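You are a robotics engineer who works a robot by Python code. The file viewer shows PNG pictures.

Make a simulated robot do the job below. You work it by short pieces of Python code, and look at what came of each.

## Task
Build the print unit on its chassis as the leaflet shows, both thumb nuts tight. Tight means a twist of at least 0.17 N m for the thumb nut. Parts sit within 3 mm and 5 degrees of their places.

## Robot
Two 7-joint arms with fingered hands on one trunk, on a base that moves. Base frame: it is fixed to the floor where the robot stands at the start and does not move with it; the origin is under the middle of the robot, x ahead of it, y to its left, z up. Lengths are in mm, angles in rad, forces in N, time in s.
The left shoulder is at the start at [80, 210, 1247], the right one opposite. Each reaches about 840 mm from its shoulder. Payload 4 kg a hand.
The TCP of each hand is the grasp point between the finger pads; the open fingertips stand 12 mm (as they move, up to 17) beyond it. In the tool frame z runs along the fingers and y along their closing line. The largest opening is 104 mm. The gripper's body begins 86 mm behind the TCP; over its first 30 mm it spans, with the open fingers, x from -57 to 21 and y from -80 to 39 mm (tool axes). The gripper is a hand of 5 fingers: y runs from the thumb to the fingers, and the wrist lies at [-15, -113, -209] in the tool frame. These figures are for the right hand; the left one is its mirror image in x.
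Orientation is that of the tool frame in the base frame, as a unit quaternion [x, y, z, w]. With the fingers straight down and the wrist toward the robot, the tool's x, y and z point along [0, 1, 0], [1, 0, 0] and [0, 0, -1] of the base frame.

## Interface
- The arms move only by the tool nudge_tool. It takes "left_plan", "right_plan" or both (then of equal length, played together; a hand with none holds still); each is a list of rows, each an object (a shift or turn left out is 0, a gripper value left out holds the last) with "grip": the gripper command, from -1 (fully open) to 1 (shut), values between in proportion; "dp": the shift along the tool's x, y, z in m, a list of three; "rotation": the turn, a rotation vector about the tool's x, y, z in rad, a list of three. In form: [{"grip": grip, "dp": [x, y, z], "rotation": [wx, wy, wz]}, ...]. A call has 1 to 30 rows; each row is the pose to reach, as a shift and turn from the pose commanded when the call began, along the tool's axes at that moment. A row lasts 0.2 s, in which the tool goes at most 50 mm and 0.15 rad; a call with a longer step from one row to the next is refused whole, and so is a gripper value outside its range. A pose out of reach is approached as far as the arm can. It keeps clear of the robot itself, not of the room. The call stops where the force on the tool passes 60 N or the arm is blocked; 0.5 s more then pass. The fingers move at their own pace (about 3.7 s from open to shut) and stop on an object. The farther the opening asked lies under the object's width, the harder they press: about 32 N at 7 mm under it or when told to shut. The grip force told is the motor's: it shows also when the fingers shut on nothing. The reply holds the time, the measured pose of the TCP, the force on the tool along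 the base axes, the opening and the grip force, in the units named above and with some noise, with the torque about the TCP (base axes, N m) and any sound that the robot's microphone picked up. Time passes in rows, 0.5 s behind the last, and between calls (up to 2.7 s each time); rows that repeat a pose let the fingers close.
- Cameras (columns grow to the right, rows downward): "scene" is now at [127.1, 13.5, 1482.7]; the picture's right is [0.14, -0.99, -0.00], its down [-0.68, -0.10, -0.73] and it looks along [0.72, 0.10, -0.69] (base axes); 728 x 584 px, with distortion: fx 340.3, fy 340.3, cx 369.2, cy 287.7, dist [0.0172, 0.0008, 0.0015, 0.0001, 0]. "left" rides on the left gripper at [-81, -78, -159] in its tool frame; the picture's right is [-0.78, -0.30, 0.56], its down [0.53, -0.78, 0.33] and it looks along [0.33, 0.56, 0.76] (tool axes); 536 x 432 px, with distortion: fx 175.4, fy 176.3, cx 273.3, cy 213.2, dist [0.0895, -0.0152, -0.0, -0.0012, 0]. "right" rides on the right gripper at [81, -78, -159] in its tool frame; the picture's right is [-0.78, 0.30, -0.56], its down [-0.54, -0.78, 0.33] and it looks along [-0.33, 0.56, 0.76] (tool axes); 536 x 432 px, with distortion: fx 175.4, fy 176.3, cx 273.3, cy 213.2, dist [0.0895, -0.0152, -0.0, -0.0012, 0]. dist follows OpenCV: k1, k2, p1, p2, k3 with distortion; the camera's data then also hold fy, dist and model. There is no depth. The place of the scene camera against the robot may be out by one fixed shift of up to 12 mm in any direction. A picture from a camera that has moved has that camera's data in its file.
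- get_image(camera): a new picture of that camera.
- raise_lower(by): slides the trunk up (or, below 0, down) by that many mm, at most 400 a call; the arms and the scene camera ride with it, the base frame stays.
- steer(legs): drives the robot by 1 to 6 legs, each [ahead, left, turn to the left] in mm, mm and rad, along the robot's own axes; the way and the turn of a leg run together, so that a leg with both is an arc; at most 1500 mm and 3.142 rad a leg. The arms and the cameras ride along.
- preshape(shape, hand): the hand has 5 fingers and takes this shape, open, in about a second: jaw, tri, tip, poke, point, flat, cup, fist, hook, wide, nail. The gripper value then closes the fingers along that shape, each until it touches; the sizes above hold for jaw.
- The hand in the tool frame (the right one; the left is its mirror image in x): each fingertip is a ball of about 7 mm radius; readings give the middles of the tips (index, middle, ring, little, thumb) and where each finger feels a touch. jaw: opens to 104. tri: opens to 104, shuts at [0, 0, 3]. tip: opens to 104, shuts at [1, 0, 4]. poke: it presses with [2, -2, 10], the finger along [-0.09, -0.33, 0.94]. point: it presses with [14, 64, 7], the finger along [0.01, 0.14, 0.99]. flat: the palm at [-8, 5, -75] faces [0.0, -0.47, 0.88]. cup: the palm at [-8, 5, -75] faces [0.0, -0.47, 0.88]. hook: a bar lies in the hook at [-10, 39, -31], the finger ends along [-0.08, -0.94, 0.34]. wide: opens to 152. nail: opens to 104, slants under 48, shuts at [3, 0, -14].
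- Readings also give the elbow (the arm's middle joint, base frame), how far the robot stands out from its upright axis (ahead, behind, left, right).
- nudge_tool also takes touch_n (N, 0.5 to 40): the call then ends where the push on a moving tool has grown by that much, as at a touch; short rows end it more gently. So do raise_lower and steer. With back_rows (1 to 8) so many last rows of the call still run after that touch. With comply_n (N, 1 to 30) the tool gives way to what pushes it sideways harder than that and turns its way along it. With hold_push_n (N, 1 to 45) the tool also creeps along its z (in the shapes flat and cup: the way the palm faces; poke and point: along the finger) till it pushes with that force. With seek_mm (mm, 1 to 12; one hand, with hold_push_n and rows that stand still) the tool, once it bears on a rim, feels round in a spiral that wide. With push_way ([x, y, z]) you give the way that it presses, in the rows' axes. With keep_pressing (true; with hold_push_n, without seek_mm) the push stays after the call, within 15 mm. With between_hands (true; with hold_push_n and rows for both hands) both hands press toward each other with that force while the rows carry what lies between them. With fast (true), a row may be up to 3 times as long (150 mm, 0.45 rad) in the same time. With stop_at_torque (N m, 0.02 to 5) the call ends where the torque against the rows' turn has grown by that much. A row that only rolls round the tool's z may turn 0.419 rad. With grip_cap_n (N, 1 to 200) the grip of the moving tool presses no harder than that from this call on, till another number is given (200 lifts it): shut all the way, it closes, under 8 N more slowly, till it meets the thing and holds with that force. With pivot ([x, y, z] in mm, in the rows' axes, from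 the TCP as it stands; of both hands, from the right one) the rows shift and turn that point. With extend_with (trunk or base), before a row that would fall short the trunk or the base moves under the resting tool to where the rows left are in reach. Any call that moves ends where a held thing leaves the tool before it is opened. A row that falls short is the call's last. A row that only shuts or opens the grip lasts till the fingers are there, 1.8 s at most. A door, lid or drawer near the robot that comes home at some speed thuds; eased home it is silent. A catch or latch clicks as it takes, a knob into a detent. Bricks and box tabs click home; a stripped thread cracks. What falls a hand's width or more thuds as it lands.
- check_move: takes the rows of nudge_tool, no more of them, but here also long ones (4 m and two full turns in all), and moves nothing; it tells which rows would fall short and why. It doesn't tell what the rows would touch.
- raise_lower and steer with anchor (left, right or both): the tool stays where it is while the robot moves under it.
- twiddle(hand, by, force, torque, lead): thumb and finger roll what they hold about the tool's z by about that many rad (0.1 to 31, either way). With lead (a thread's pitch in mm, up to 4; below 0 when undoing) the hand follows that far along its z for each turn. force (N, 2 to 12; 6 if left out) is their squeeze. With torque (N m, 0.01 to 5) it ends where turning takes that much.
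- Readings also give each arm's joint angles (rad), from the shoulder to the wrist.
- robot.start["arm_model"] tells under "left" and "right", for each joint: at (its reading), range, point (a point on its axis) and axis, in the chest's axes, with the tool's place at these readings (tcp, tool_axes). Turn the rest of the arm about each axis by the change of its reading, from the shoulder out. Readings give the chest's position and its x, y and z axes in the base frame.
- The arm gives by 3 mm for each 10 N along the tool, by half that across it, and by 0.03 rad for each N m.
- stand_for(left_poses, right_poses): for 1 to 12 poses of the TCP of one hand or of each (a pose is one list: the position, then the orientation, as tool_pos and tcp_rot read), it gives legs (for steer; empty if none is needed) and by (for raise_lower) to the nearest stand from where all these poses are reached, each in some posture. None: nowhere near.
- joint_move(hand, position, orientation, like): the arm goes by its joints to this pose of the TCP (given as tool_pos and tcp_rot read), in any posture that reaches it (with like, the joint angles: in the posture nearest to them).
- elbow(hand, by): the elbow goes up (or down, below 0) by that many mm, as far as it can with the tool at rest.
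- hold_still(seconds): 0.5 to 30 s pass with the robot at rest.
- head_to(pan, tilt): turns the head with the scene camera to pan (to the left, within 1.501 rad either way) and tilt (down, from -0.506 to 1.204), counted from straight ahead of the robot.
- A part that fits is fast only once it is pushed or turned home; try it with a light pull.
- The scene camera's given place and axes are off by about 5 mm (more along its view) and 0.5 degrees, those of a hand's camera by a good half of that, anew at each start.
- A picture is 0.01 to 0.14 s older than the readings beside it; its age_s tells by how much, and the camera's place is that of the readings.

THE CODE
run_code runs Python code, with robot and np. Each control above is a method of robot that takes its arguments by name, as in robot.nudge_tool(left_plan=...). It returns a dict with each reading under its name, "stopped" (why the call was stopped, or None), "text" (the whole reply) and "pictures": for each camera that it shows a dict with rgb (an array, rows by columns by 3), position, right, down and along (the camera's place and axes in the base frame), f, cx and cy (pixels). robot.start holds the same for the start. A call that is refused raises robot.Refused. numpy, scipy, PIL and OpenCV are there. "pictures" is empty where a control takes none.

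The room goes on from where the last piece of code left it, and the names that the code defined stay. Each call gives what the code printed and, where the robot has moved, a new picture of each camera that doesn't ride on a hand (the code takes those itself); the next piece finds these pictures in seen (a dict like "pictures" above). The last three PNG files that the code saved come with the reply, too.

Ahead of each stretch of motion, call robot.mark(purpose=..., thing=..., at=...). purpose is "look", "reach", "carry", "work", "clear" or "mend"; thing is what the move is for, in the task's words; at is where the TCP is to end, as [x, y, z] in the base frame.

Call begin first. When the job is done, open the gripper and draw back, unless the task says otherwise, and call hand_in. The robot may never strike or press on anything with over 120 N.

Request:
begin()

```text
The code runs in /workdir/runs/start0.
clock: 0.0
left_tool_pos: [533.7, 219.5, 1187.1]
left_tcp_rot: [0.707, 0.707, 0.0, 0.0]
left_wrist_force: [-1.2, -0.4, -0.3]
left_moment: [-0.03, -0.01, 0.0]
left_width: 103.6
left_grip_force: 0.2
left_shape: jaw
left_fingertips: [[-5.9, 58.5, 3.3], [10.9, 58.9, 4.4], [27.9, 60.1, -0.1], [42.9, 57.7, -18.8], [0.8, -58.6, 1.8]]
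left_joint angles: [0.527, 1.276, -0.569, 1.681, 0.705, -2.016, 0.45]
left_elbow: [314.5, 359.9, 1146.1]
right_tool_pos: [457.0, -188.2, 1110.6]
right_tcp_rot: [0.707, 0.707, -0.001, 0.0]
right_wrist_force: [-0.4, 0.1, -0.2]
right_moment: [0.05, 0.0, 0.02]
right_width: 103.6
right_grip_force: 0.0
right_shape: jaw
right_fingertips: [[6.0, 58.4, 3.0], [-11.0, 59.6, 4.1], [-27.1, 58.7, -0.1], [-42.6, 56.7, -18.8], [0.3, -59.0, 1.6]]
right_joint angles: [0.679, 1.061, -0.81, 2.079, 0.726, -2.016, 0.689]
right_elbow: [270.5, -379.7, 1087.7]
trunk travel left (down, up): [-622.0, 218.0]
robot x, y, heading: [0.1, 4.0, -0.001]
stands out: [611.0, 270.0, 434.0, 454.0]
chest position: [4.2, -0.6, 1247.3]
chest axes: [[1.0, 0.0, -0.0028], [0.0, 1.0, 0.0], [0.0028, 0.0, 1.0]]
head pan, tilt: [0.143, 0.756]
at 0 s; pictures: scene
```

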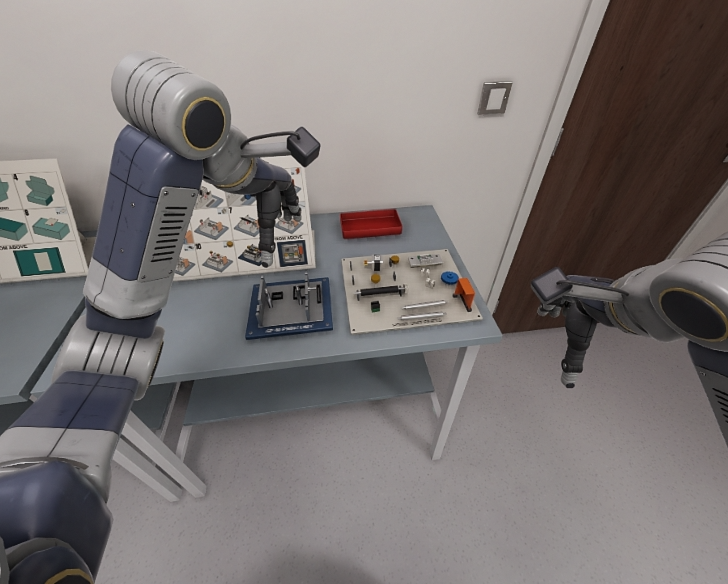

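```python
import numpy as np, cv2, json
from PIL import Image
print({k:v for k,v in robot.start.items() if k not in('pictures','text')})
def save(p,name,crop=None,s=1):
    a=p['rgb'] if isinstance(p,dict) else p
    if crop: a=a[crop[1]:crop[3],crop[0]:crop[2]]
    if s!=1: a=cv2.resize(a,None,fx=s,fy=s,interpolation=cv2.INTER_CUBIC)
    Image.fromarray(a).save(name)
r=robot.get_image(camera='left'); print(r['text']); pl=r['pictures']['left']
print({k:v for k,v in pl.items() if k!='rgb'})
pr=robot.get_image(camera='right')['pictures']['right']
ps=robot.get_image(camera='scene')['pictures']['scene']
print({k:v for k,v in ps.items() if k!='rgb'})
save(pl,'l.png',s=2);save(pr,'r.png',s=2);save(ps,'s.png',(160,140,520,360),4)
```

```text
{'stopped': None, 'clock': 0.0, 'left_tool_pos': [533.7, 219.5, 1187.1], 'left_tcp_rot': [0.707, 0.707, 0.0, 0.0], 'left_wrist_force': [-1.2, -0.4, -0.3], 'left_moment': [-0.03, -0.01, 0.0], 'left_width': 103.6, 'left_grip_force': 0.2, 'left_shape': 'jaw', 'left_fingertips': [[-5.9, 58.5, 3.3], [10.9, 58.9, 4.4], [27.9, 60.1, -0.1], [42.9, 57.7, -18.8], [0.8, -58.6, 1.8]], 'left_joint angles': [0.527, 1.276, -0.569, 1.681, 0.705, -2.016, 0.45], 'left_elbow': [314.5, 359.9, 1146.1], 'right_tool_pos': [457.0, -188.2, 1110.6], 'right_tcp_rot': [0.707, 0.707, -0.001, 0.0], 'right_wrist_force': [-0.4, 0.1, -0.2], 'right_moment': [0.05, 0.0, 0.02], 'right_width': 103.6, 'right_grip_force': 0.0, 'right_shape': 'jaw', 'right_fingertips': [[6.0, 58.4, 3.0], [-11.0, 59.6, 4.1], [-27.1, 58.7, -0.1], [-42.6, 56.7, -18.8], [0.3, -59.0, 1.6]], 'right_joint angles': [0.679, 1.061, -0.81, 2.079, 0.726, -2.016, 0.689], 'right_elbow': [270.5, -379.7, 1087.7], 'trunk travel left (down, up)': [-622.0, 218.0], 'robot x, y, heading': [0.1, 4.0, -0.001], 'stands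 out': [611.0, 270.0, 434.0, 454.0], 'chest position': [4.2, -0.6, 1247.3], 'chest axes': [[1.0, 0.0, -0.0028], [0.0, 1.0, 0.0], [0.0028, 0.0, 1.0]], 'head pan, tilt': [0.143, 0.756], 'arm_model': {'left': {'at': [0.52657, 1.27566, -0.56863, 1.68093, 0.70511, -2.01568, 0.45099], 'range': [[-1.8675, 1.8675], [-1.15192, 2.16421], [-2.56563, 2.56563], [0.03491, 2.56563], [-2.86234, 2.86234], [-2.00713, 2.00713], [-3.00197, 3.00197]], 'point': [[76.3, 210.0, 70.3], [76.5, 210.0, 0.3], [151.0, 253.3, -25.6], [315.3, 361.1, -102.4], [334.9, 314.5, -18.3], [413.7, 234.3, 151.9], [456.0, 234.3, 96.2]], 'axis': [[-0.0028, 0.0, 1.0], [0.5026, -0.8645, 0.0014], [-0.828, -0.4809, 0.2885], [0.2896, -0.8072, -0.5144], [-0.3863, 0.3932, -0.8344], [-0.347, -0.9001, -0.2634], [-0.6052, 0.0003, 0.7961]], 'slides': [False, False, False, False, False, False, False], 'tcp': [528.0, 219.3, -56.8], 'tool_axes': [[0.0001, 1.0, -0.0003], [1.0, -0.0001, 0.0042], [0.0042, -0.0003, -1.0]]}, 'right': {'at': [0.67946, 1.06099, -0.81053, 2.07869, 0.72641, -2.01533, 0.68958], 'range': [[-1.8675, 1.8675], [-1.15192, 2.16421], [-2.56563, 2.56563], [0.03491, 2.56563], [-2.86234, 2.86234], [-2.00713, 2.00713], [-3.00197, 3.00197]], 'point': [[76.3, -210.0, 70.3], [76.5, -210.0, 0.3], [137.7, -259.4, -43.4], [266.3, -381.6, -157.6], [275.7, -320.3, -81.6], [335.7, -203.0, 74.2], [378.0, -203.0, 18.4]], 'axis': [[0.0028, 0.0, -1.0], [-0.6283, -0.7779, -0.0018], [0.6804, -0.5484, -0.4861], [-0.1597, -0.7583, 0.6321], [0.294, 0.5747, 0.7637], [0.5065, -0.7713, 0.3854], [0.6054, -0.0002, -0.7959]], 'slides': [False, False, False, False, False, False, False], 'tcp': [450.1, -188.1, -134.6], 'tool_axes': [[-0.0002, 1.0, -0.0004], [1.0, 0.0002, 0.0045], [0.0045, -0.0004, -1.0]]}}}
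taken
{'position': array([ 455.8,  136.8, 1346.6]), 'right': array([-0.2967, -0.7764, -0.5561]), 'down': array([-0.7771,  0.5347, -0.3319]), 'along': array([ 0.555 ,  0.3337, -0.7621]), 'f': 175.4, 'cx': 273.3, 'cy': 213.2, 'fy': 176.3, 'dist': array([ 0.0895, -0.0152, -0.    , -0.0012,  0.    ]), 'model': 'radial', 'age_s': 0.032}
{'position': array([ 127.1,   13.5, 1482.7]), 'right': array([ 1.431e-01, -9.897e-01, -4.000e-04]), 'down': array([-0.6807, -0.0982, -0.726 ]), 'along': array([ 0.7185,  0.1042, -0.6877]), 'f': 340.3, 'cx': 369.2, 'cy': 287.7, 'fy': 340.3, 'dist': array([0.0172, 0.0008, 0.0015, 0.0001, 0.    ]), 'model': 'radial', 'age_s': 0.048}
at 0 s; pictures: l.png, r.png, s.png
```

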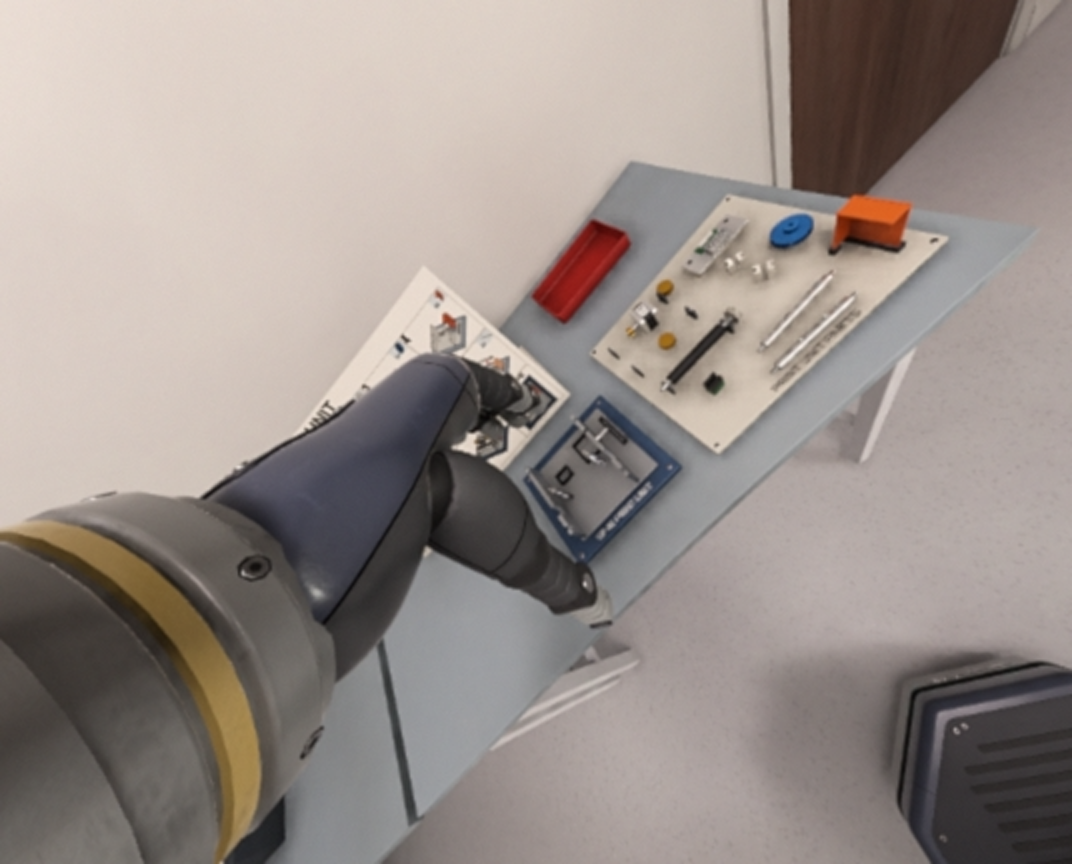

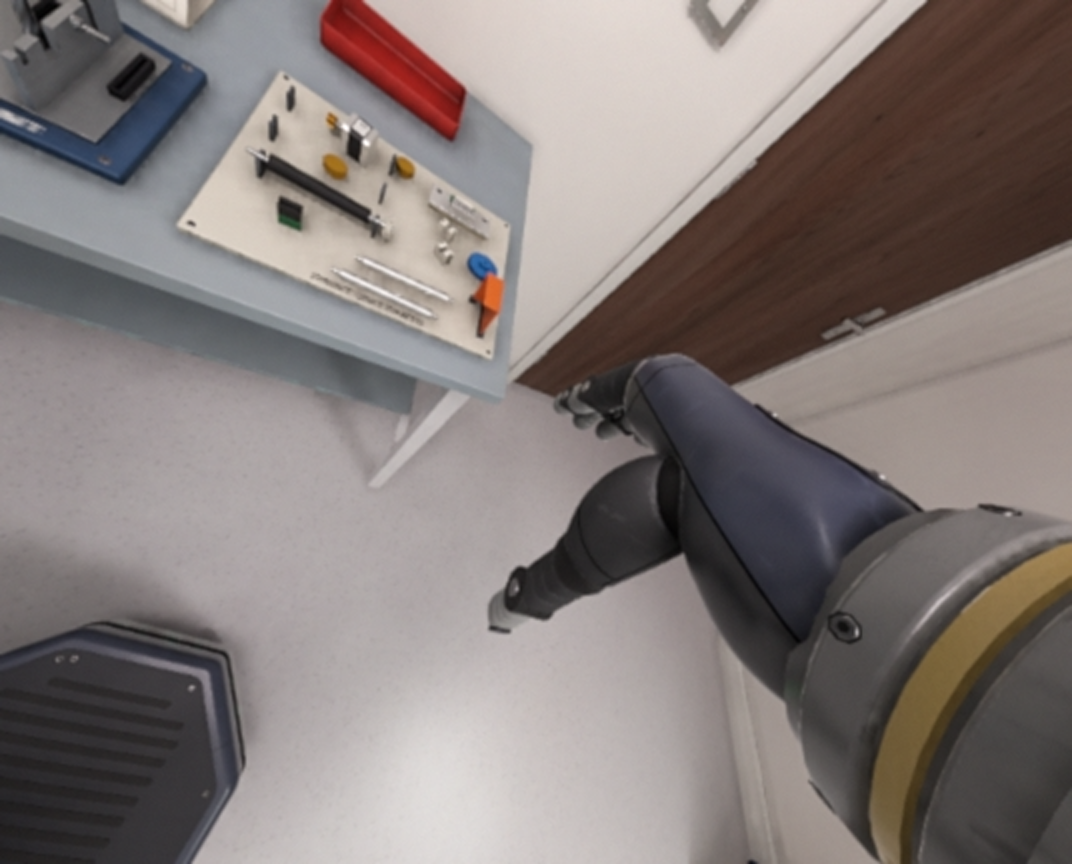

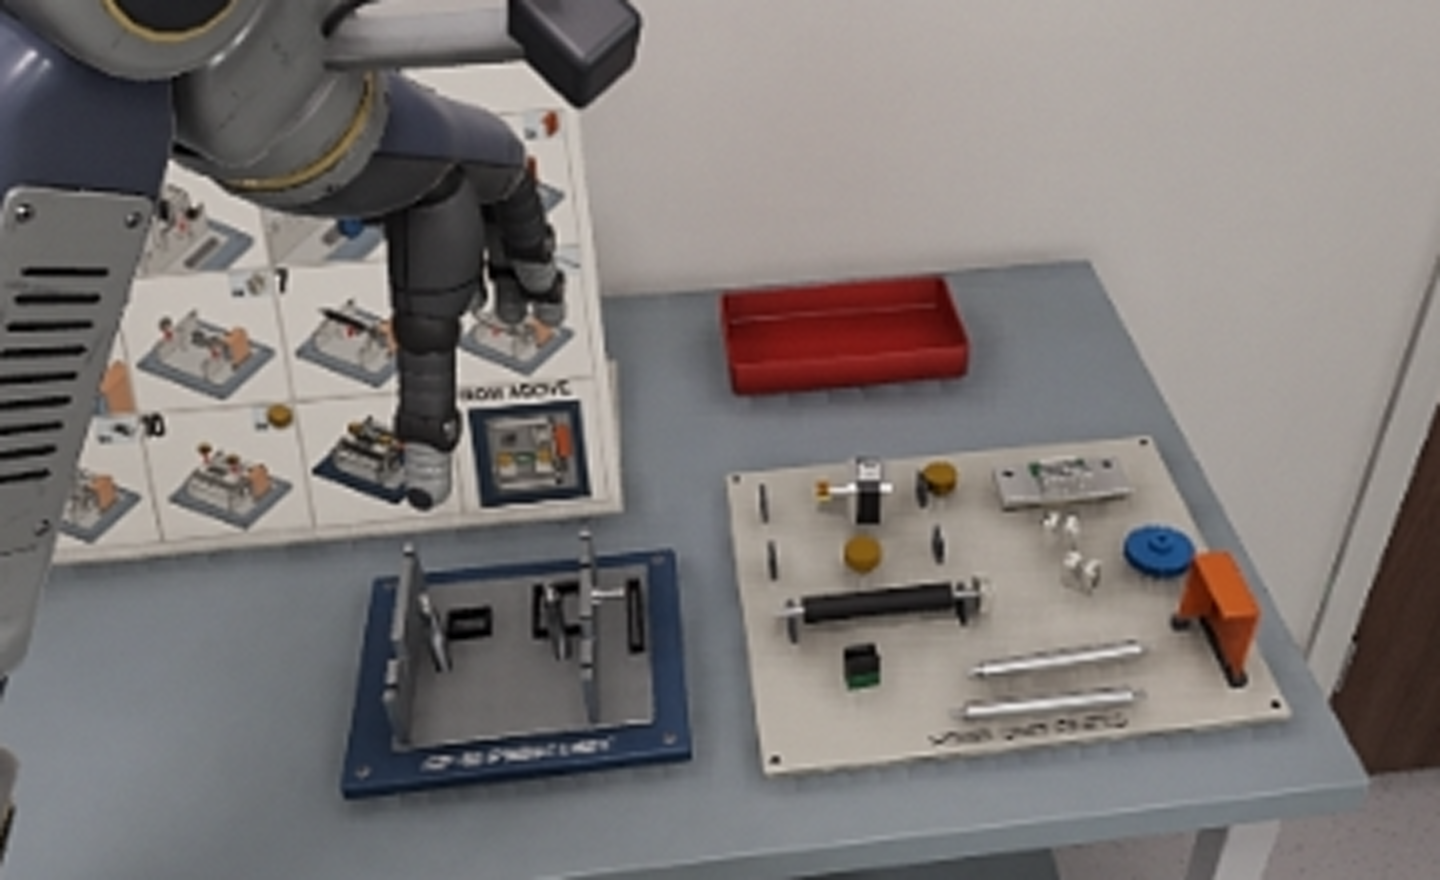

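```python
from scipy.spatial.transform import Rotation as Rot
def Kof(p): return np.array([[p['f'],0,p['cx']],[0,p.get('fy',p['f']),p['cy']],[0,0,1.]])
def Rof(p):
    M=np.array([p['right'],p['down'],p['along']],float).T
    u,_,vt=np.linalg.svd(M); return u@vt
def ray(p,uv):
    n=cv2.undistortPointsIter(np.array([[uv]],float),Kof(p),np.array(p['dist'],float),None,None,(cv2.TERM_CRITERIA_COUNT|cv2.TERM_CRITERIA_EPS,100,1e-9))[0,0]
    d=Rof(p)@np.array([n[0],n[1],1.]); return np.array(p['position'],float),d/np.linalg.norm(d)
def proj(p,X):
    X=np.atleast_2d(np.array(X,float)); c=(X-p['position'])@Rof(p)
    return cv2.projectPoints(c,np.zeros(3),np.zeros(3),Kof(p),np.array(p['dist'],float))[0][:,0]
def onz(p,uv,z):
    o,d=ray(p,uv); return o+d*(z-o[2])/d[2]
def tri(*obs):
    A=np.zeros((3,3));b=np.zeros(3);L=[]
    for p,uv in obs:
        o,d=ray(p,uv);M=np.eye(3)-np.outer(d,d);A+=M;b+=M@o;L.append((o,M))
    X=np.linalg.solve(A,b); return X.round(1),[round(float(np.linalg.norm(M@(X-o))),1) for o,M in L]
np.set_printoptions(suppress=True,precision=3,linewidth=150)
S=lambda u,v:(160+u/4-.375,140+v/4-.375)
H=lambda u,v:(u/2-.25,v/2-.25)
print('board holes')
for s,l,r_ in [((735,479),(597,352),(286,77)),((1143,442),(728,199),(506,225)),((1275,705),(934,240),(487,352)),((775,760),(716,445),(191,223))]:
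    print(tri((ps,S(*s)),(pl,H(*l)),(pr,H(*r_))))
print('table corners')
print(tri((ps,S(1366,782)),(pl,H(1037,230)),(pr,H(503,396))))
print(tri((ps,S(1088,261)),(pl,H(631,162)),(pr,H(533,147))))
print('chassis')
print(tri((ps,S(670,739)),(pl,H(671,467)),(pr,H(105,161))))
print(tri((ps,S(659,560)),(pl,H(601,404)),(pr,H(187,67))))
print('leaflet')
print(tri((ps,S(620,511)),(pl,H(570,395))))
print(tri((ps,(303,155)),(pl,H(425,266))))
```

```text
board holes
(array([857.7, 198.6, 886.5]), [6.8, 4.5, 2.4])
(array([957.7, -82.3, 875.6]), [11.4, 4.9, 6.8])
(array([ 715.5, -160.2,  866.3]), [9.3, 2.0, 7.5])
(array([624.4, 129.9, 872.2]), [8.1, 4.4, 4.2])
table corners
(array([ 673.8, -212. ,  854. ]), [8.6, 1.3, 8.0])
(array([1224.1,  -38.2,  868.6]), [12.5, 6.9, 6.1])
chassis
(array([624.8, 190.5, 879.7]), [7.0, 4.1, 3.1])
(array([764.9, 231.1, 888.7]), [7.4, 5.4, 2.2])
leaflet
(array([849.2, 283.1, 849.6]), [5.7, 5.7])
(array([-407.6, -173.3, 1711.9]), [2.5, 2.5])
at 0 s; pictures: none, as the robot has not moved
```

```python
th=0.304
T=np.array([[np.cos(th),np.sin(th),0],[-np.sin(th),np.cos(th),0],[0,0,1]])
print('leg FR',T@onz(ps,(437,459),0),T@onz(pl,H(863,460),0),T@onz(pr,H(372,487),0))
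print('leg FL',T@onz(ps,(200,496),0),T@onz(ps,(175,500),0))
print('shelf',T@tri((ps,(434,389)),(pr,H(411,413)))[0])
for z in (200,250,300,350):
    print(z,[onz(pl,H(*q),z).round() for q in [(905,680),(1010,655),(900,800)]],[onz(pr,H(*q),z).round() for q in [(100,625),(225,650),(243,770)]])
print('leaflet top right',T@tri((ps,S(575,62)),(pl,H(425,266)))[0])
o,d=ray(pl,H(425,266)); print(T@o,T@d)
o,d=ray(ps,S(575,62)); print(T@o,T@d)
def avg(cam,n=8):
    P=[robot.get_image(camera=cam)['pictures'][cam] for i in range(n)]
    p=dict(P[-1]); p['rgb']=np.mean([q['rgb'].astype(np.float32) for q in P],0).round().astype(np.uint8)
    for k in ('position','right','down','along'): p[k]=np.mean([q[k] for q in P],0)
    p['sd']=np.std([q['position'] for q in P],0); p['cam']=cam
    return p
import time;t=time.time()
ps0=avg('scene');print(time.time()-t,ps0['sd'])
pl0=avg('left');pr0=avg('right')
save(ps0,'s.png',(160,140,520,360),4)
```

```text
leg FR [ 613.546 -386.513    0.   ] [ 622.112 -365.765    0.   ] [ 623.07  -364.947    0.   ]
leg FL [632.809 548.611   0.   ] [635.065 638.831  -0.   ]
shelf [ 770.685 -378.345  294.2  ]
200 [array([276., 105., 200.]), array([277., -62., 200.]), array([125., 237., 200.])] [array([253.,  87., 200.]), array([ 262., -100.,  200.]), array([ 113., -249.,  200.])]
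250 [array([284., 106., 250.]), array([285., -53., 250.]), array([139., 232., 250.])] [array([259.,  78., 250.]), array([ 268., -100.,  250.]), array([ 125., -242.,  250.])]
300 [array([292., 107., 300.]), array([292., -44., 300.]), array([154., 228., 300.])] [array([265.,  69., 300.]), array([ 273., -101.,  300.]), array([ 138., -236.,  300.])]
350 [array([300., 109., 350.]), array([300., -36., 350.]), array([168., 223., 350.])] [array([271.,  60., 350.]), array([ 278., -101.,  350.]), array([ 150., -229.,  350.])]
leaflet top right [-413.767  -42.073 1701.1  ]
[ 475.85    -5.912 1346.6  ] [ 0.927  0.037 -0.372]
[ 125.313  -25.165 1482.7  ] [ 0.928  0.029 -0.372]
3.6237025260925293 [0. 0. 0.]
at 0 s; pictures: s.png
```

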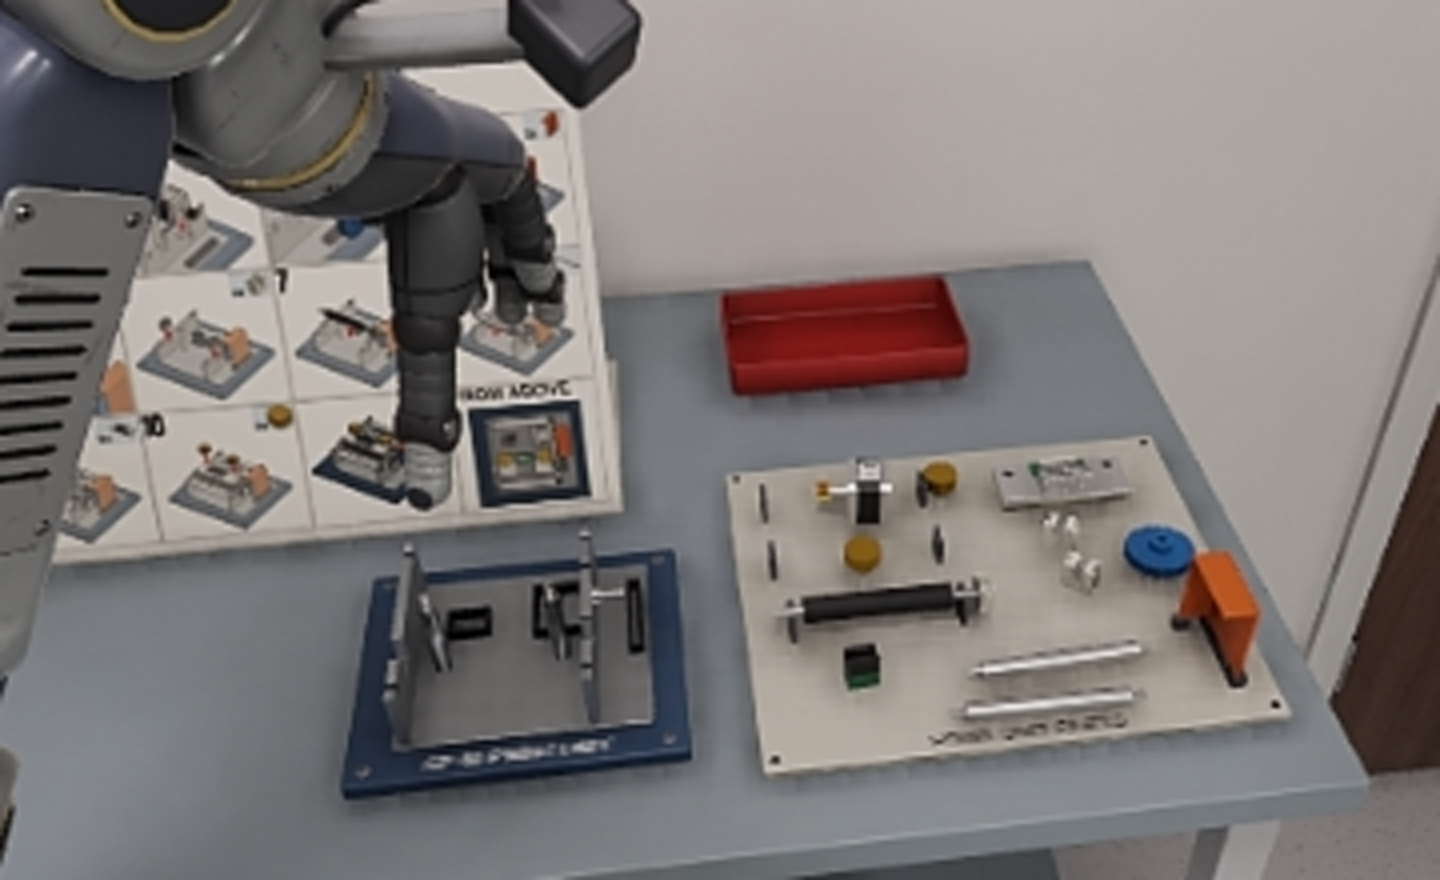

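```python
from scipy.optimize import least_squares
from scipy.spatial.transform import Slerp
AM=robot.start['arm_model']
ST={'r':robot.start}
def upd(r):
    if 'left_tool_pos' in r: ST['r']=r
    return r
def fk_chest(hand,q):
    m=AM[hand]; R=np.eye(3); t=np.zeros(3); pts=[]
    for i in range(7):
        a=np.array(m['axis'][i]); a=a/np.linalg.norm(a); p=np.array(m['point'][i])
        pts.append(R@p+t)
        Ri=cv2.Rodrigues(a*(q[i]-m['at'][i]))[0]
        t=t+R@(p-Ri@p); R=R@Ri
    return R@np.array(m['tcp'])+t, R@np.array(m['tool_axes']).T, np.array(pts)
def ik_chest(hand,p,R,q0=None,w=0.02):
    m=AM[hand]; lo,hi=np.array(m['range']).T
    q0=np.clip(np.array(m['at'] if q0 is None else q0,float),lo+1e-3,hi-1e-3)
    def f(q):
        P,Q,_=fk_chest(hand,q)
        return np.r_[(P-p)/100,cv2.Rodrigues(Q@R.T)[0].ravel()*2,w*(q-q0)*.3,w*((q-(lo+hi)/2)/((hi-lo)/2))**4]
    s=least_squares(f,q0,bounds=(lo,hi))
    P,Q,pts=fk_chest(hand,s.x)
    return s.x,np.linalg.norm(P-p),np.linalg.norm(cv2.Rodrigues(Q@R.T)[0]),pts
DOWN=np.array([[0,1,0],[1,0,0],[0,0,-1.]]).T
Rx=lambda d:Rot.from_euler('x',d,degrees=True).as_matrix()
Ry=lambda d:Rot.from_euler('y',d,degrees=True).as_matrix()
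Rz=lambda d:Rot.from_euler('z',d,degrees=True).as_matrix()
for stand in [(250,20,1200),(300,20,1200)]:
  print(stand)
  for name,p,R in [('chassis',(726,81,920),DOWN),('ch yaw90',(726,81,920),Rz(90)@DOWN),('ch yaw-90',(726,81,920),Rz(-90)@DOWN),('ch yaw180',(726,81,920),Rz(180)@DOWN),('rod',(660,-240,875),DOWN),('motor',(850,-150,885),DOWN),('motor180',(850,-150,885),Rz(180)@DOWN),('motor-90',(850,-150,885),Rz(-90)@DOWN),('gear',(790,-340,875),DOWN),('gear-45',(790,-340,875),Rx(-40)@DOWN),('gear on',(750,10,910),Rx(90)@DOWN),('gear on50',(750,10,910),Rx(50)@DOWN)]:
    q,e,a,pts=ik_chest('right',np.array(p)-stand,R)
    print('  ',name,q.round(2),round(e,1),round(a,3),(pts[3]+stand).round(),(pts[5]+stand).round())
```

```text
(250, 20, 1200)
   chassis [ 0.08  1.25 -1.52  1.6   0.61 -1.57  1.48] 0.0 0.0 [ 609. -234. 1107.] [ 613.   66. 1129.]
   ch yaw90 [ 0.22  1.02 -1.08  1.32  1.31 -1.34 -0.69] 0.0 0.0 [ 569. -261. 1037.] [ 741.  -33. 1129.]
   ch yaw-90 [-1.11  1.28  1.13  0.71 -1.65 -1.89  1.93] 0.0 0.0 [ 437.   73. 1105.] [ 711.  194. 1129.]
   ch yaw180 [-0.39  1.42 -1.37  0.23  1.73 -1.99 -2.45] 0.1 0.001 [ 608.  -94. 1153.] [ 839.   96. 1129.]
   rod [ 0.94  0.05 -0.67  2.13  0.19 -1.53 -0.21] 0.0 0.0 [ 316. -196.  900.] [ 546. -255. 1084.]
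   motor [ 0.54  0.81 -0.99  1.44  0.38 -1.32  0.5 ] 0.0 0.0 [ 498. -313.  986.] [ 737. -165. 1094.]
   motor180 [-0.07  1.41 -1.48  0.04  1.54 -1.94 -3.  ] 21.4 0.124 [ 623. -189. 1153.] [ 916. -137. 1110.]
   motor-90 [-0.43  1.01  0.37  0.77 -0.97 -1.81  1.61] 0.0 0.0 [ 546.  -81. 1026.] [ 835.  -37. 1094.]
   gear [ 1.08  0.71 -0.97  1.54  0.62 -1.28 -0.01] 0.0 0.0 [ 400. -362.  965.] [ 677. -355. 1084.]
   gear-45 [ 0.99  0.84 -1.47  1.62 -0.03 -1.4   0.34] 0.0 0.0 [ 432. -386.  998.] [ 677. -217. 1045.]
   gear on [ 0.57  0.11 -0.61  1.39  1.7  -0.9  -0.11] 0.0 0.0 [ 336. -209.  900.] [ 637. -199.  895.]
   gear on50 [ 0.64  0.29 -0.88  1.75  0.73 -1.02  0.56] 0.0 0.0 [ 376. -246.  909.] [ 637. -160. 1033.]
(300, 20, 1200)
   chassis [ 0.07  1.34 -1.65  1.74  0.7  -1.61  1.69] 0.0 0.0 [ 667. -229. 1135.] [ 613.   66. 1129.]
   ch yaw90 [ 0.3   0.98 -1.17  1.54  1.27 -1.32 -0.55] 0.0 0.0 [ 605. -280. 1027.] [ 741.  -33. 1129.]
   ch yaw-90 [-1.32  1.28  1.3   0.95 -1.78 -1.85  1.88] 0.0 0.0 [ 429.   91. 1108.] [ 711.  194. 1129.]
   ch yaw180 [-0.2   1.42 -1.55  0.71  1.97 -1.87 -2.18] 0.0 0.0 [ 671. -152. 1156.] [ 840.   96. 1129.]
   rod [ 1.06 -0.17 -0.64  2.27  0.17 -1.55 -0.42] 0.0 0.0 [ 334. -137.  907.] [ 546. -255. 1084.]
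   motor [ 0.73  0.79 -1.19  1.66  0.4  -1.37  0.61] 0.0 0.0 [ 520. -342.  984.] [ 737. -165. 1094.]
   motor180 [-0.05  1.41 -1.98  0.1   2.06 -2.01 -2.99] 0.7 0.005 [ 675. -195. 1161.] [ 962. -135. 1095.]
   motor-90 [-0.71  0.94  0.79  1.07 -1.29 -1.75  1.44] 0.0 0.0 [ 546.  -27. 1012.] [ 835.  -37. 1094.]
   gear [ 1.15  0.51 -0.85  1.72  0.53 -1.4  -0.15] 0.0 0.0 [ 419. -320.  933.] [ 677. -355. 1084.]
   gear-45 [ 1.18  0.79 -1.62  1.81 -0.07 -1.45  0.35] 0.0 0.0 [ 441. -396.  991.] [ 677. -217. 1045.]
   gear on [ 0.82 -0.1  -0.71  1.55  1.56 -1.03 -0.11] 0.0 0.0 [ 338. -167.  903.] [ 637. -199.  895.]
   gear on50 [ 0.69  0.06 -0.83  1.92  0.65 -1.11  0.45] 0.0 0.0 [ 370. -203.  900.] [ 637. -160. 1033.]
at 0 s; pictures: none, as the robot has not moved
```

```python
robot.mark(purpose='reach',thing='print unit chassis and parts',at=[765,60,1110])
r=upd(robot.steer(legs=[[284,60,0.305]])); print(r['text'])
ps1=avg('scene');pl1=avg('left');pr1=avg('right')
save(pl1,'l.png',s=2);save(pr1,'r.png',s=2)
```

```text
clock: 2.7
left_tool_pos: [713.0, 478.9, 1187.3]
left_tcp_rot: [0.588, 0.809, -0.001, -0.001]
left_wrist_force: [-0.2, -0.1, -0.8]
left_moment: [0.01, 0.02, 0.01]
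left_width: 103.6
left_grip_force: 0.0
left_shape: jaw
left_fingertips: [[-5.9, 58.5, 3.3], [10.9, 58.9, 4.4], [27.9, 60.1, -0.1], [42.9, 57.7, -18.8], [0.8, -58.6, 1.8]]
left_joint angles: [0.525, 1.276, -0.569, 1.679, 0.705, -2.016, 0.45]
left_elbow: [464.0, 544.8, 1144.2]
right_tool_pos: [764.4, 66.8, 1109.2]
right_tcp_rot: [0.587, 0.809, -0.003, 0.0]
right_wrist_force: [-0.9, 0.3, 0.0]
right_moment: [-0.02, 0.01, -0.01]
right_width: 103.6
right_grip_force: 0.0
right_shape: jaw
right_fingertips: [[6.0, 58.4, 3.0], [-11.0, 59.6, 4.1], [-27.1, 58.7, -0.1], [-42.6, 56.7, -18.8], [0.3, -59.0, 1.6]]
right_joint angles: [0.679, 1.061, -0.81, 2.077, 0.726, -2.016, 0.689]
right_elbow: [648.3, -174.4, 1088.6]
trunk travel left (down, up): [-622.0, 218.0]
robot x, y, heading: [272.6, 101.1, 0.315]
stands out: [612.0, 270.0, 434.0, 454.0]
chest position: [275.6, 105.4, 1247.6]
chest axes: [[0.9512, 0.3085, -0.0035], [-0.3085, 0.9512, -0.0002], [0.0033, 0.0013, 1.0]]
head pan, tilt: [0.143, 0.756]
at 3 s; pictures: scene, l.png, r.png
```

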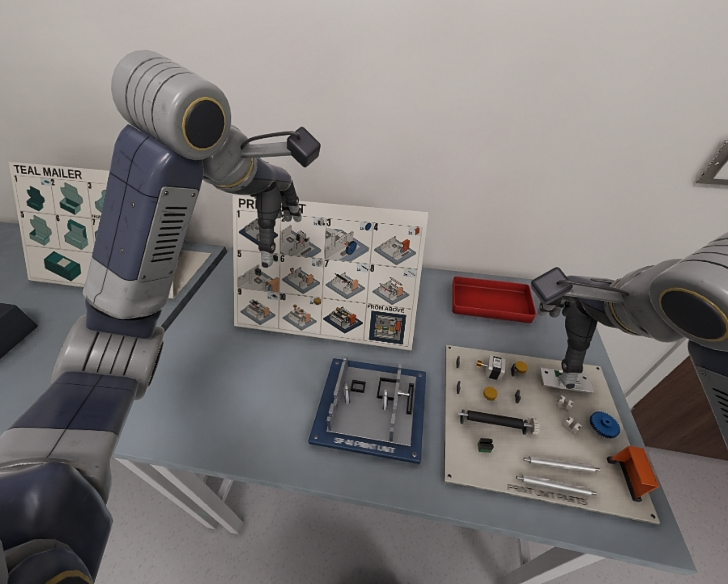

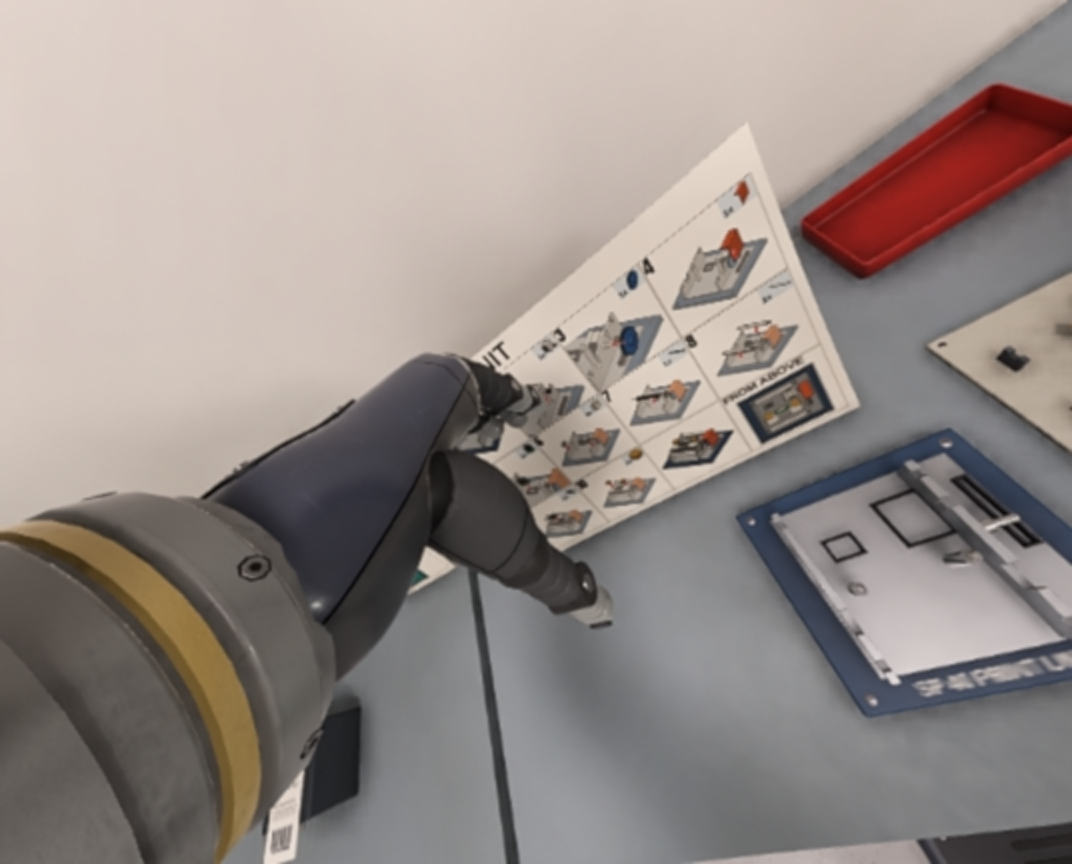

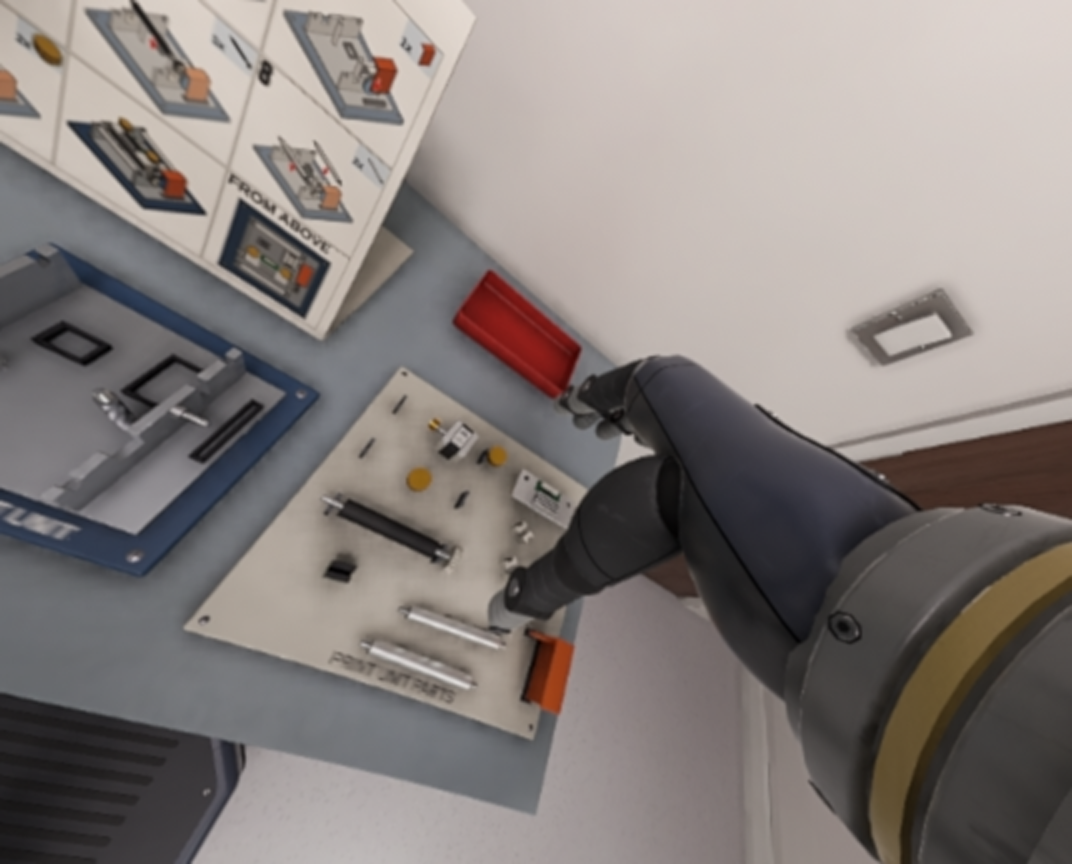

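```python
save(ps1,'a.png',(225,190,435,355),7);save(ps1,'b.png',(300,350,435,470),9);save(ps1,'c.png',(435,335,670,530),6)
```

```text
at 3 s; pictures: a.png, b.png, c.png
```

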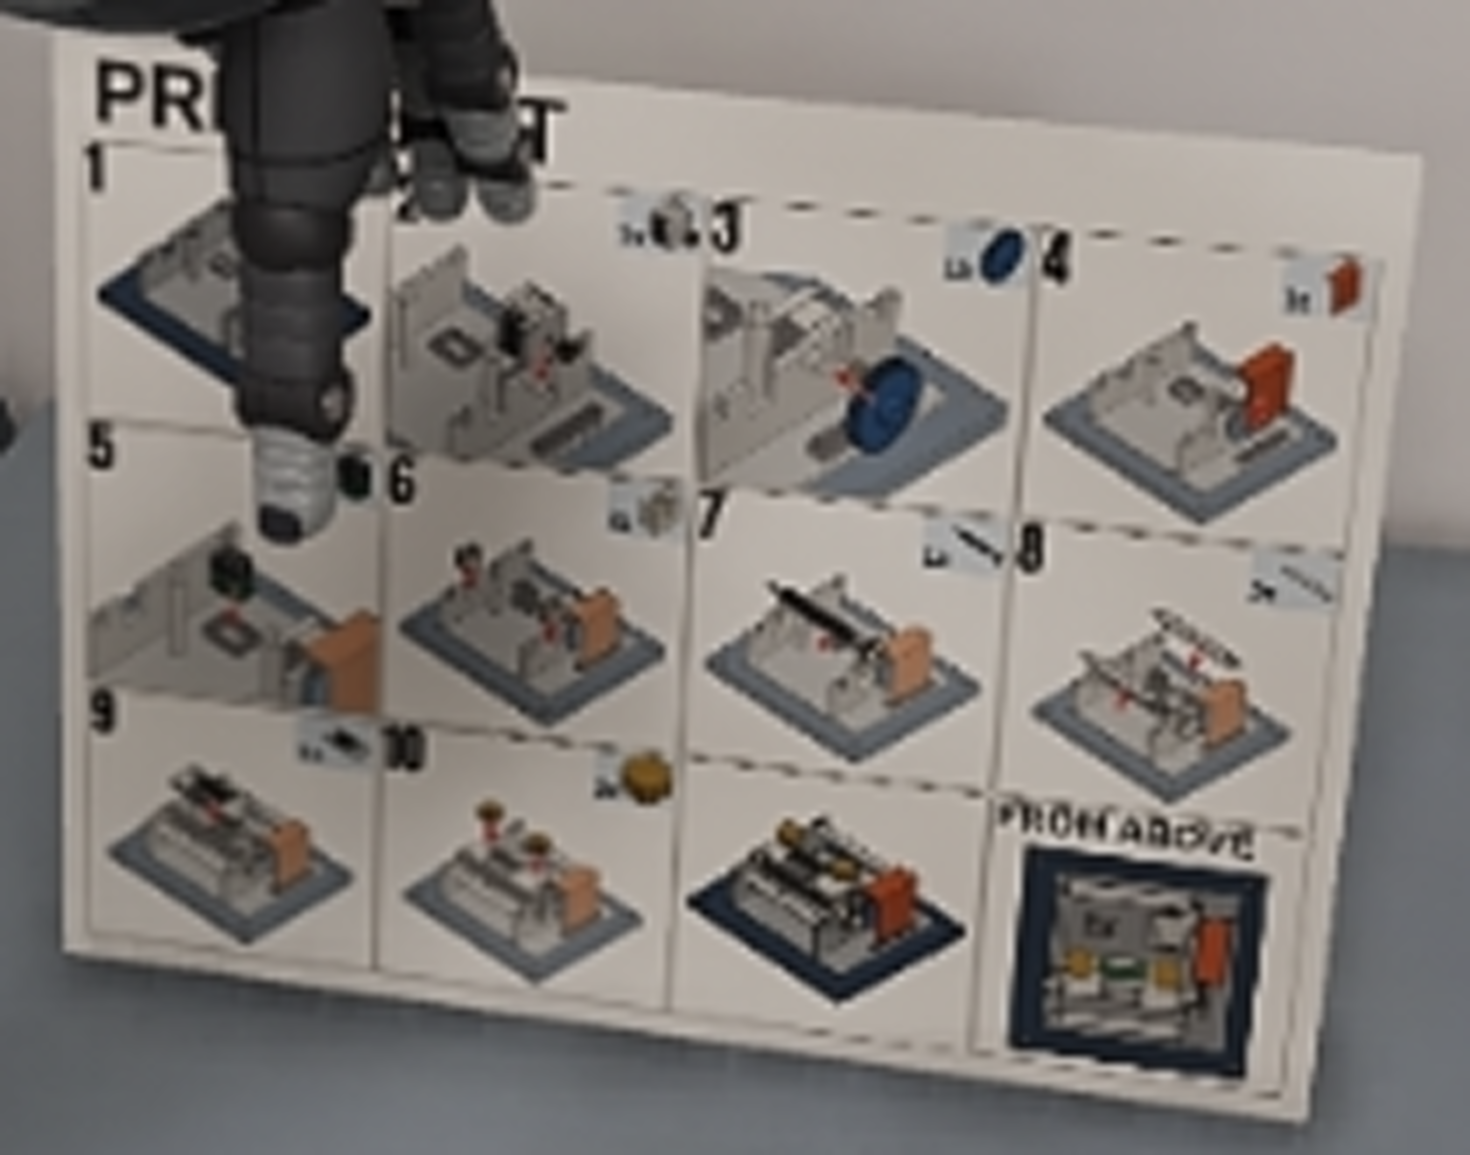

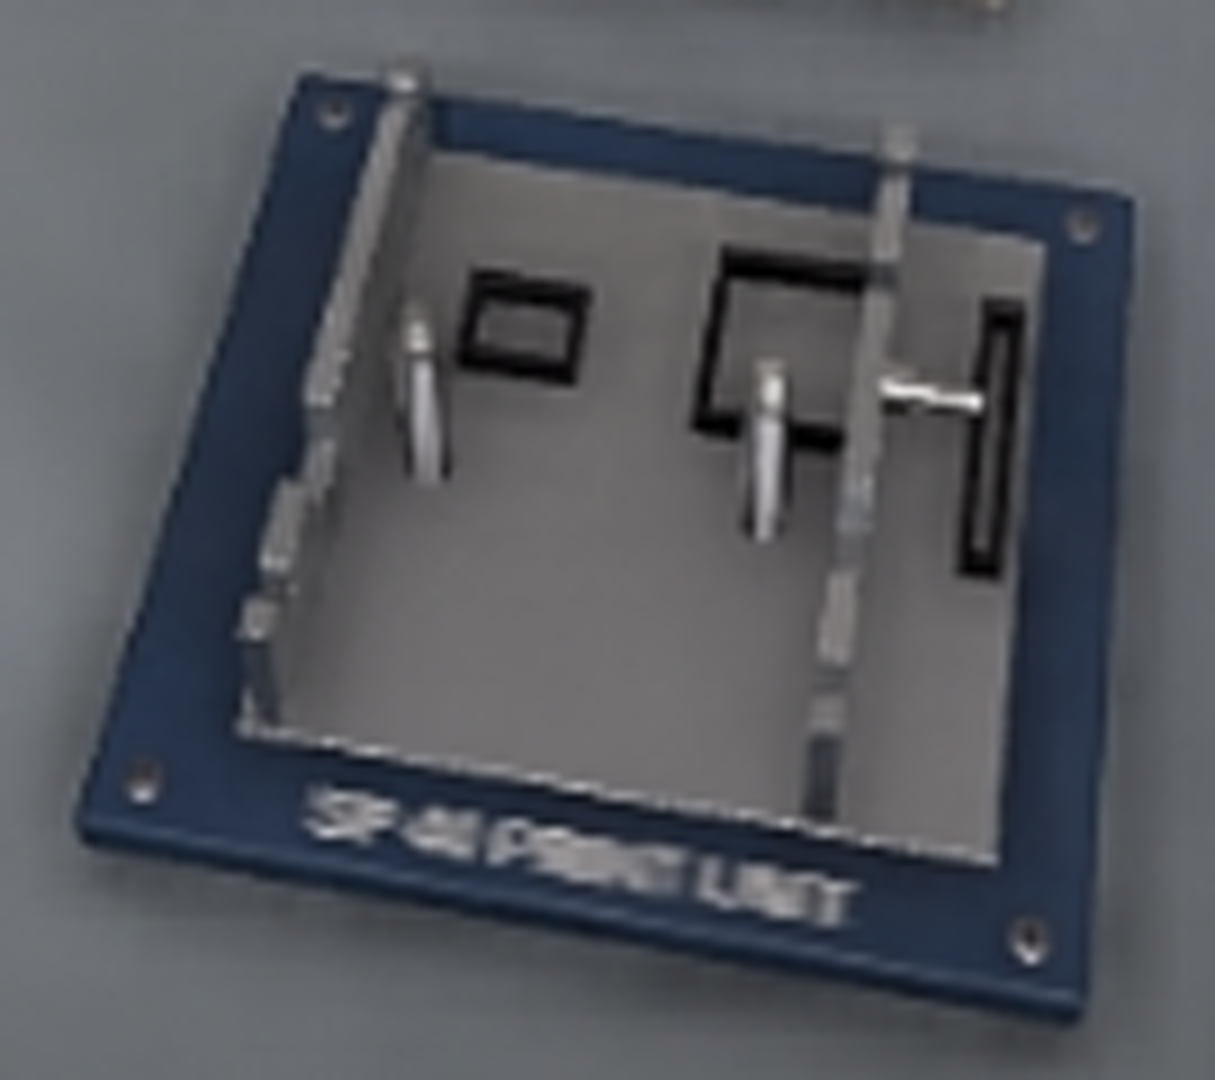

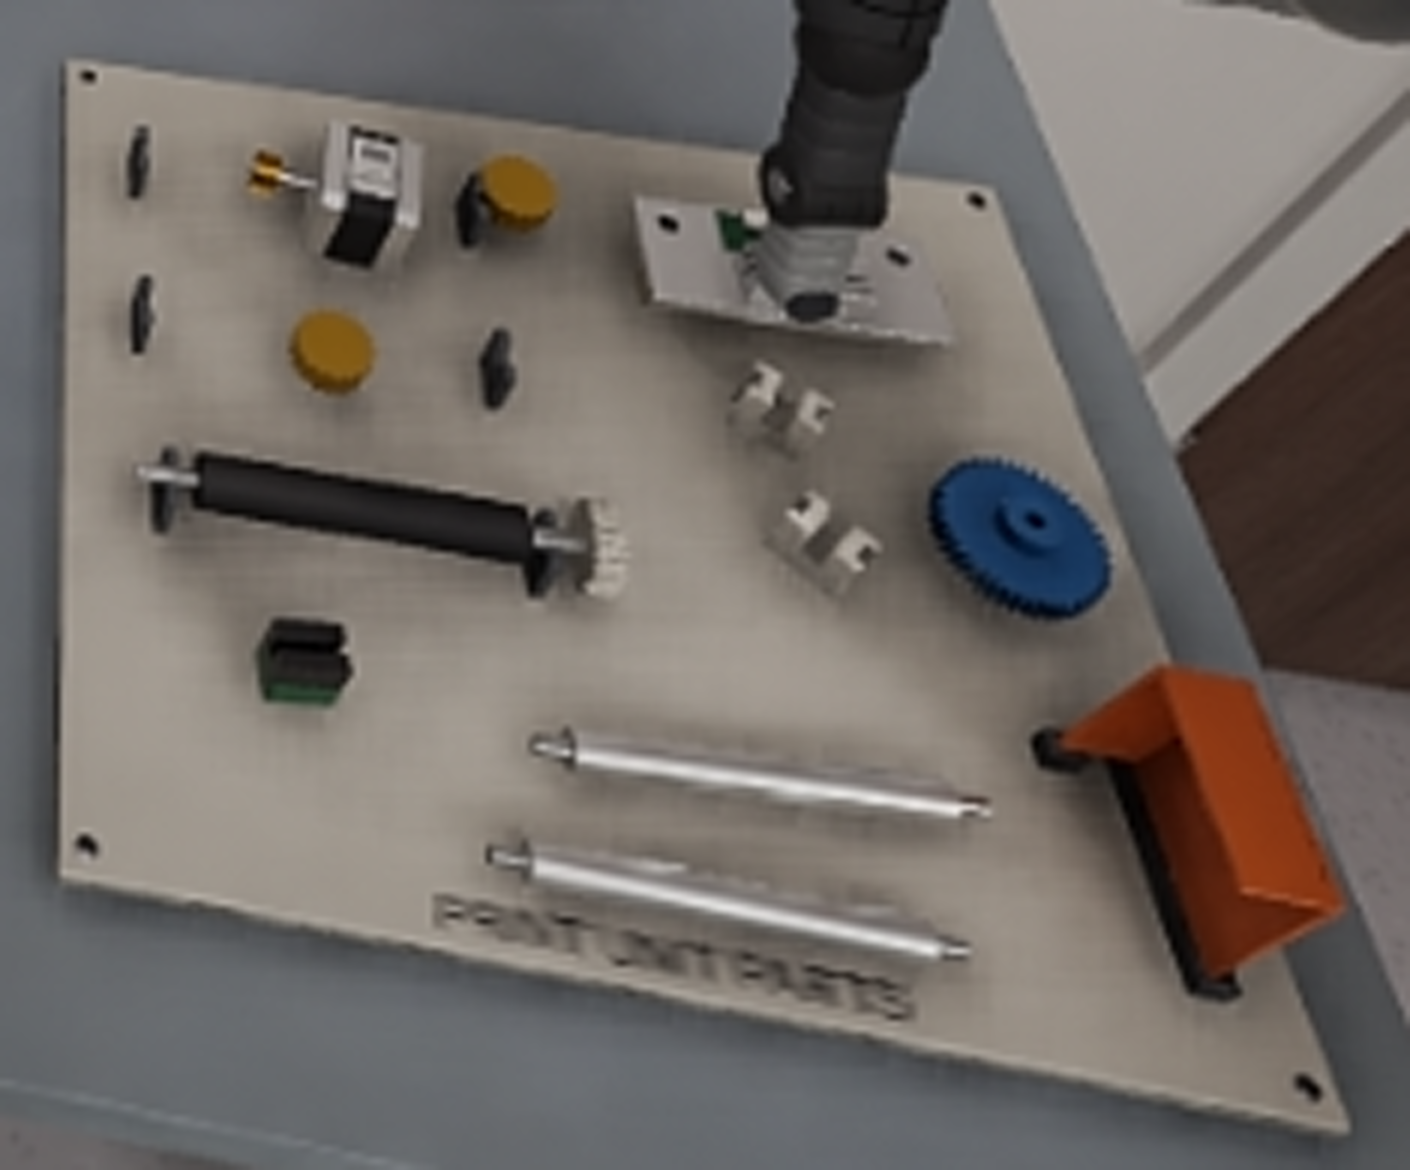

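```python
def Z(crop,s): return lambda u,v:(crop[0]+(u+.5)/s-.5,crop[1]+(v+.5)/s-.5)
A=Z((225,190),7);B=Z((300,350),9);C=Z((435,335),6)
def tt(*o):
    X,e=tri(*o); print((T@X).round(1),e); return X
print('board')
tt((ps1,C(88,76)),(pl1,H(942,345)),(pr1,H(404,373)))
tt((ps1,C(86,845)),(pr1,H(204,620)))
tt((ps1,C(1308,1085)),(pr1,H(530,727)))
print('chassis')
tt((ps1,B(335,110)),(pl1,H(752,521)))
tt((ps1,B(1083,222)),(pl1,H(946,443)),(pr1,H(301,395)))
tt((ps1,B(1030,938)),(pr1,H(134,557)))
tt((ps1,B(144,779)),(pl1,H(872,700)))
print('leaflet')
tt((ps1,A(1421,158)),(pl1,H(747,124)),(pr1,H(476,15)))
tt((ps1,A(1308,1120)),(pl1,H(860,405)),(pr1,H(322,339)))
print('posts')
tt((ps1,B(417,310)),(pl1,H(855,588)))
tt((ps1,B(770,365)),(pl1,H(968,557)),(pr1,H(100,395)))
```

```text
board
[903.  -64.4 865.6] [8.8, 2.6, 7.0]
[637.3 -62.6 865.4] [4.8, 4.8]
[ 637.1 -385.1  840.8] [2.3, 2.3]
chassis
[823.1 170.8 863.4] [4.3, 4.3]
[819.3  -3.7 869.5] [7.2, 2.9, 4.7]
[659.4  -3.4 874.9] [4.6, 4.6]
[662.8 173.  864.6] [4.0, 4.0]
leaflet
[1027.1   17.6 1128. ] [8.9, 5.0, 5.2]
[884.1  18.3 865.7] [8.8, 3.1, 6.3]
posts
[739.4 131.5 922.5] [5.2, 5.2]
[735.6  60.9 931.4] [7.3, 4.2, 3.4]
at 3 s; pictures: none, as the robot has not moved
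```

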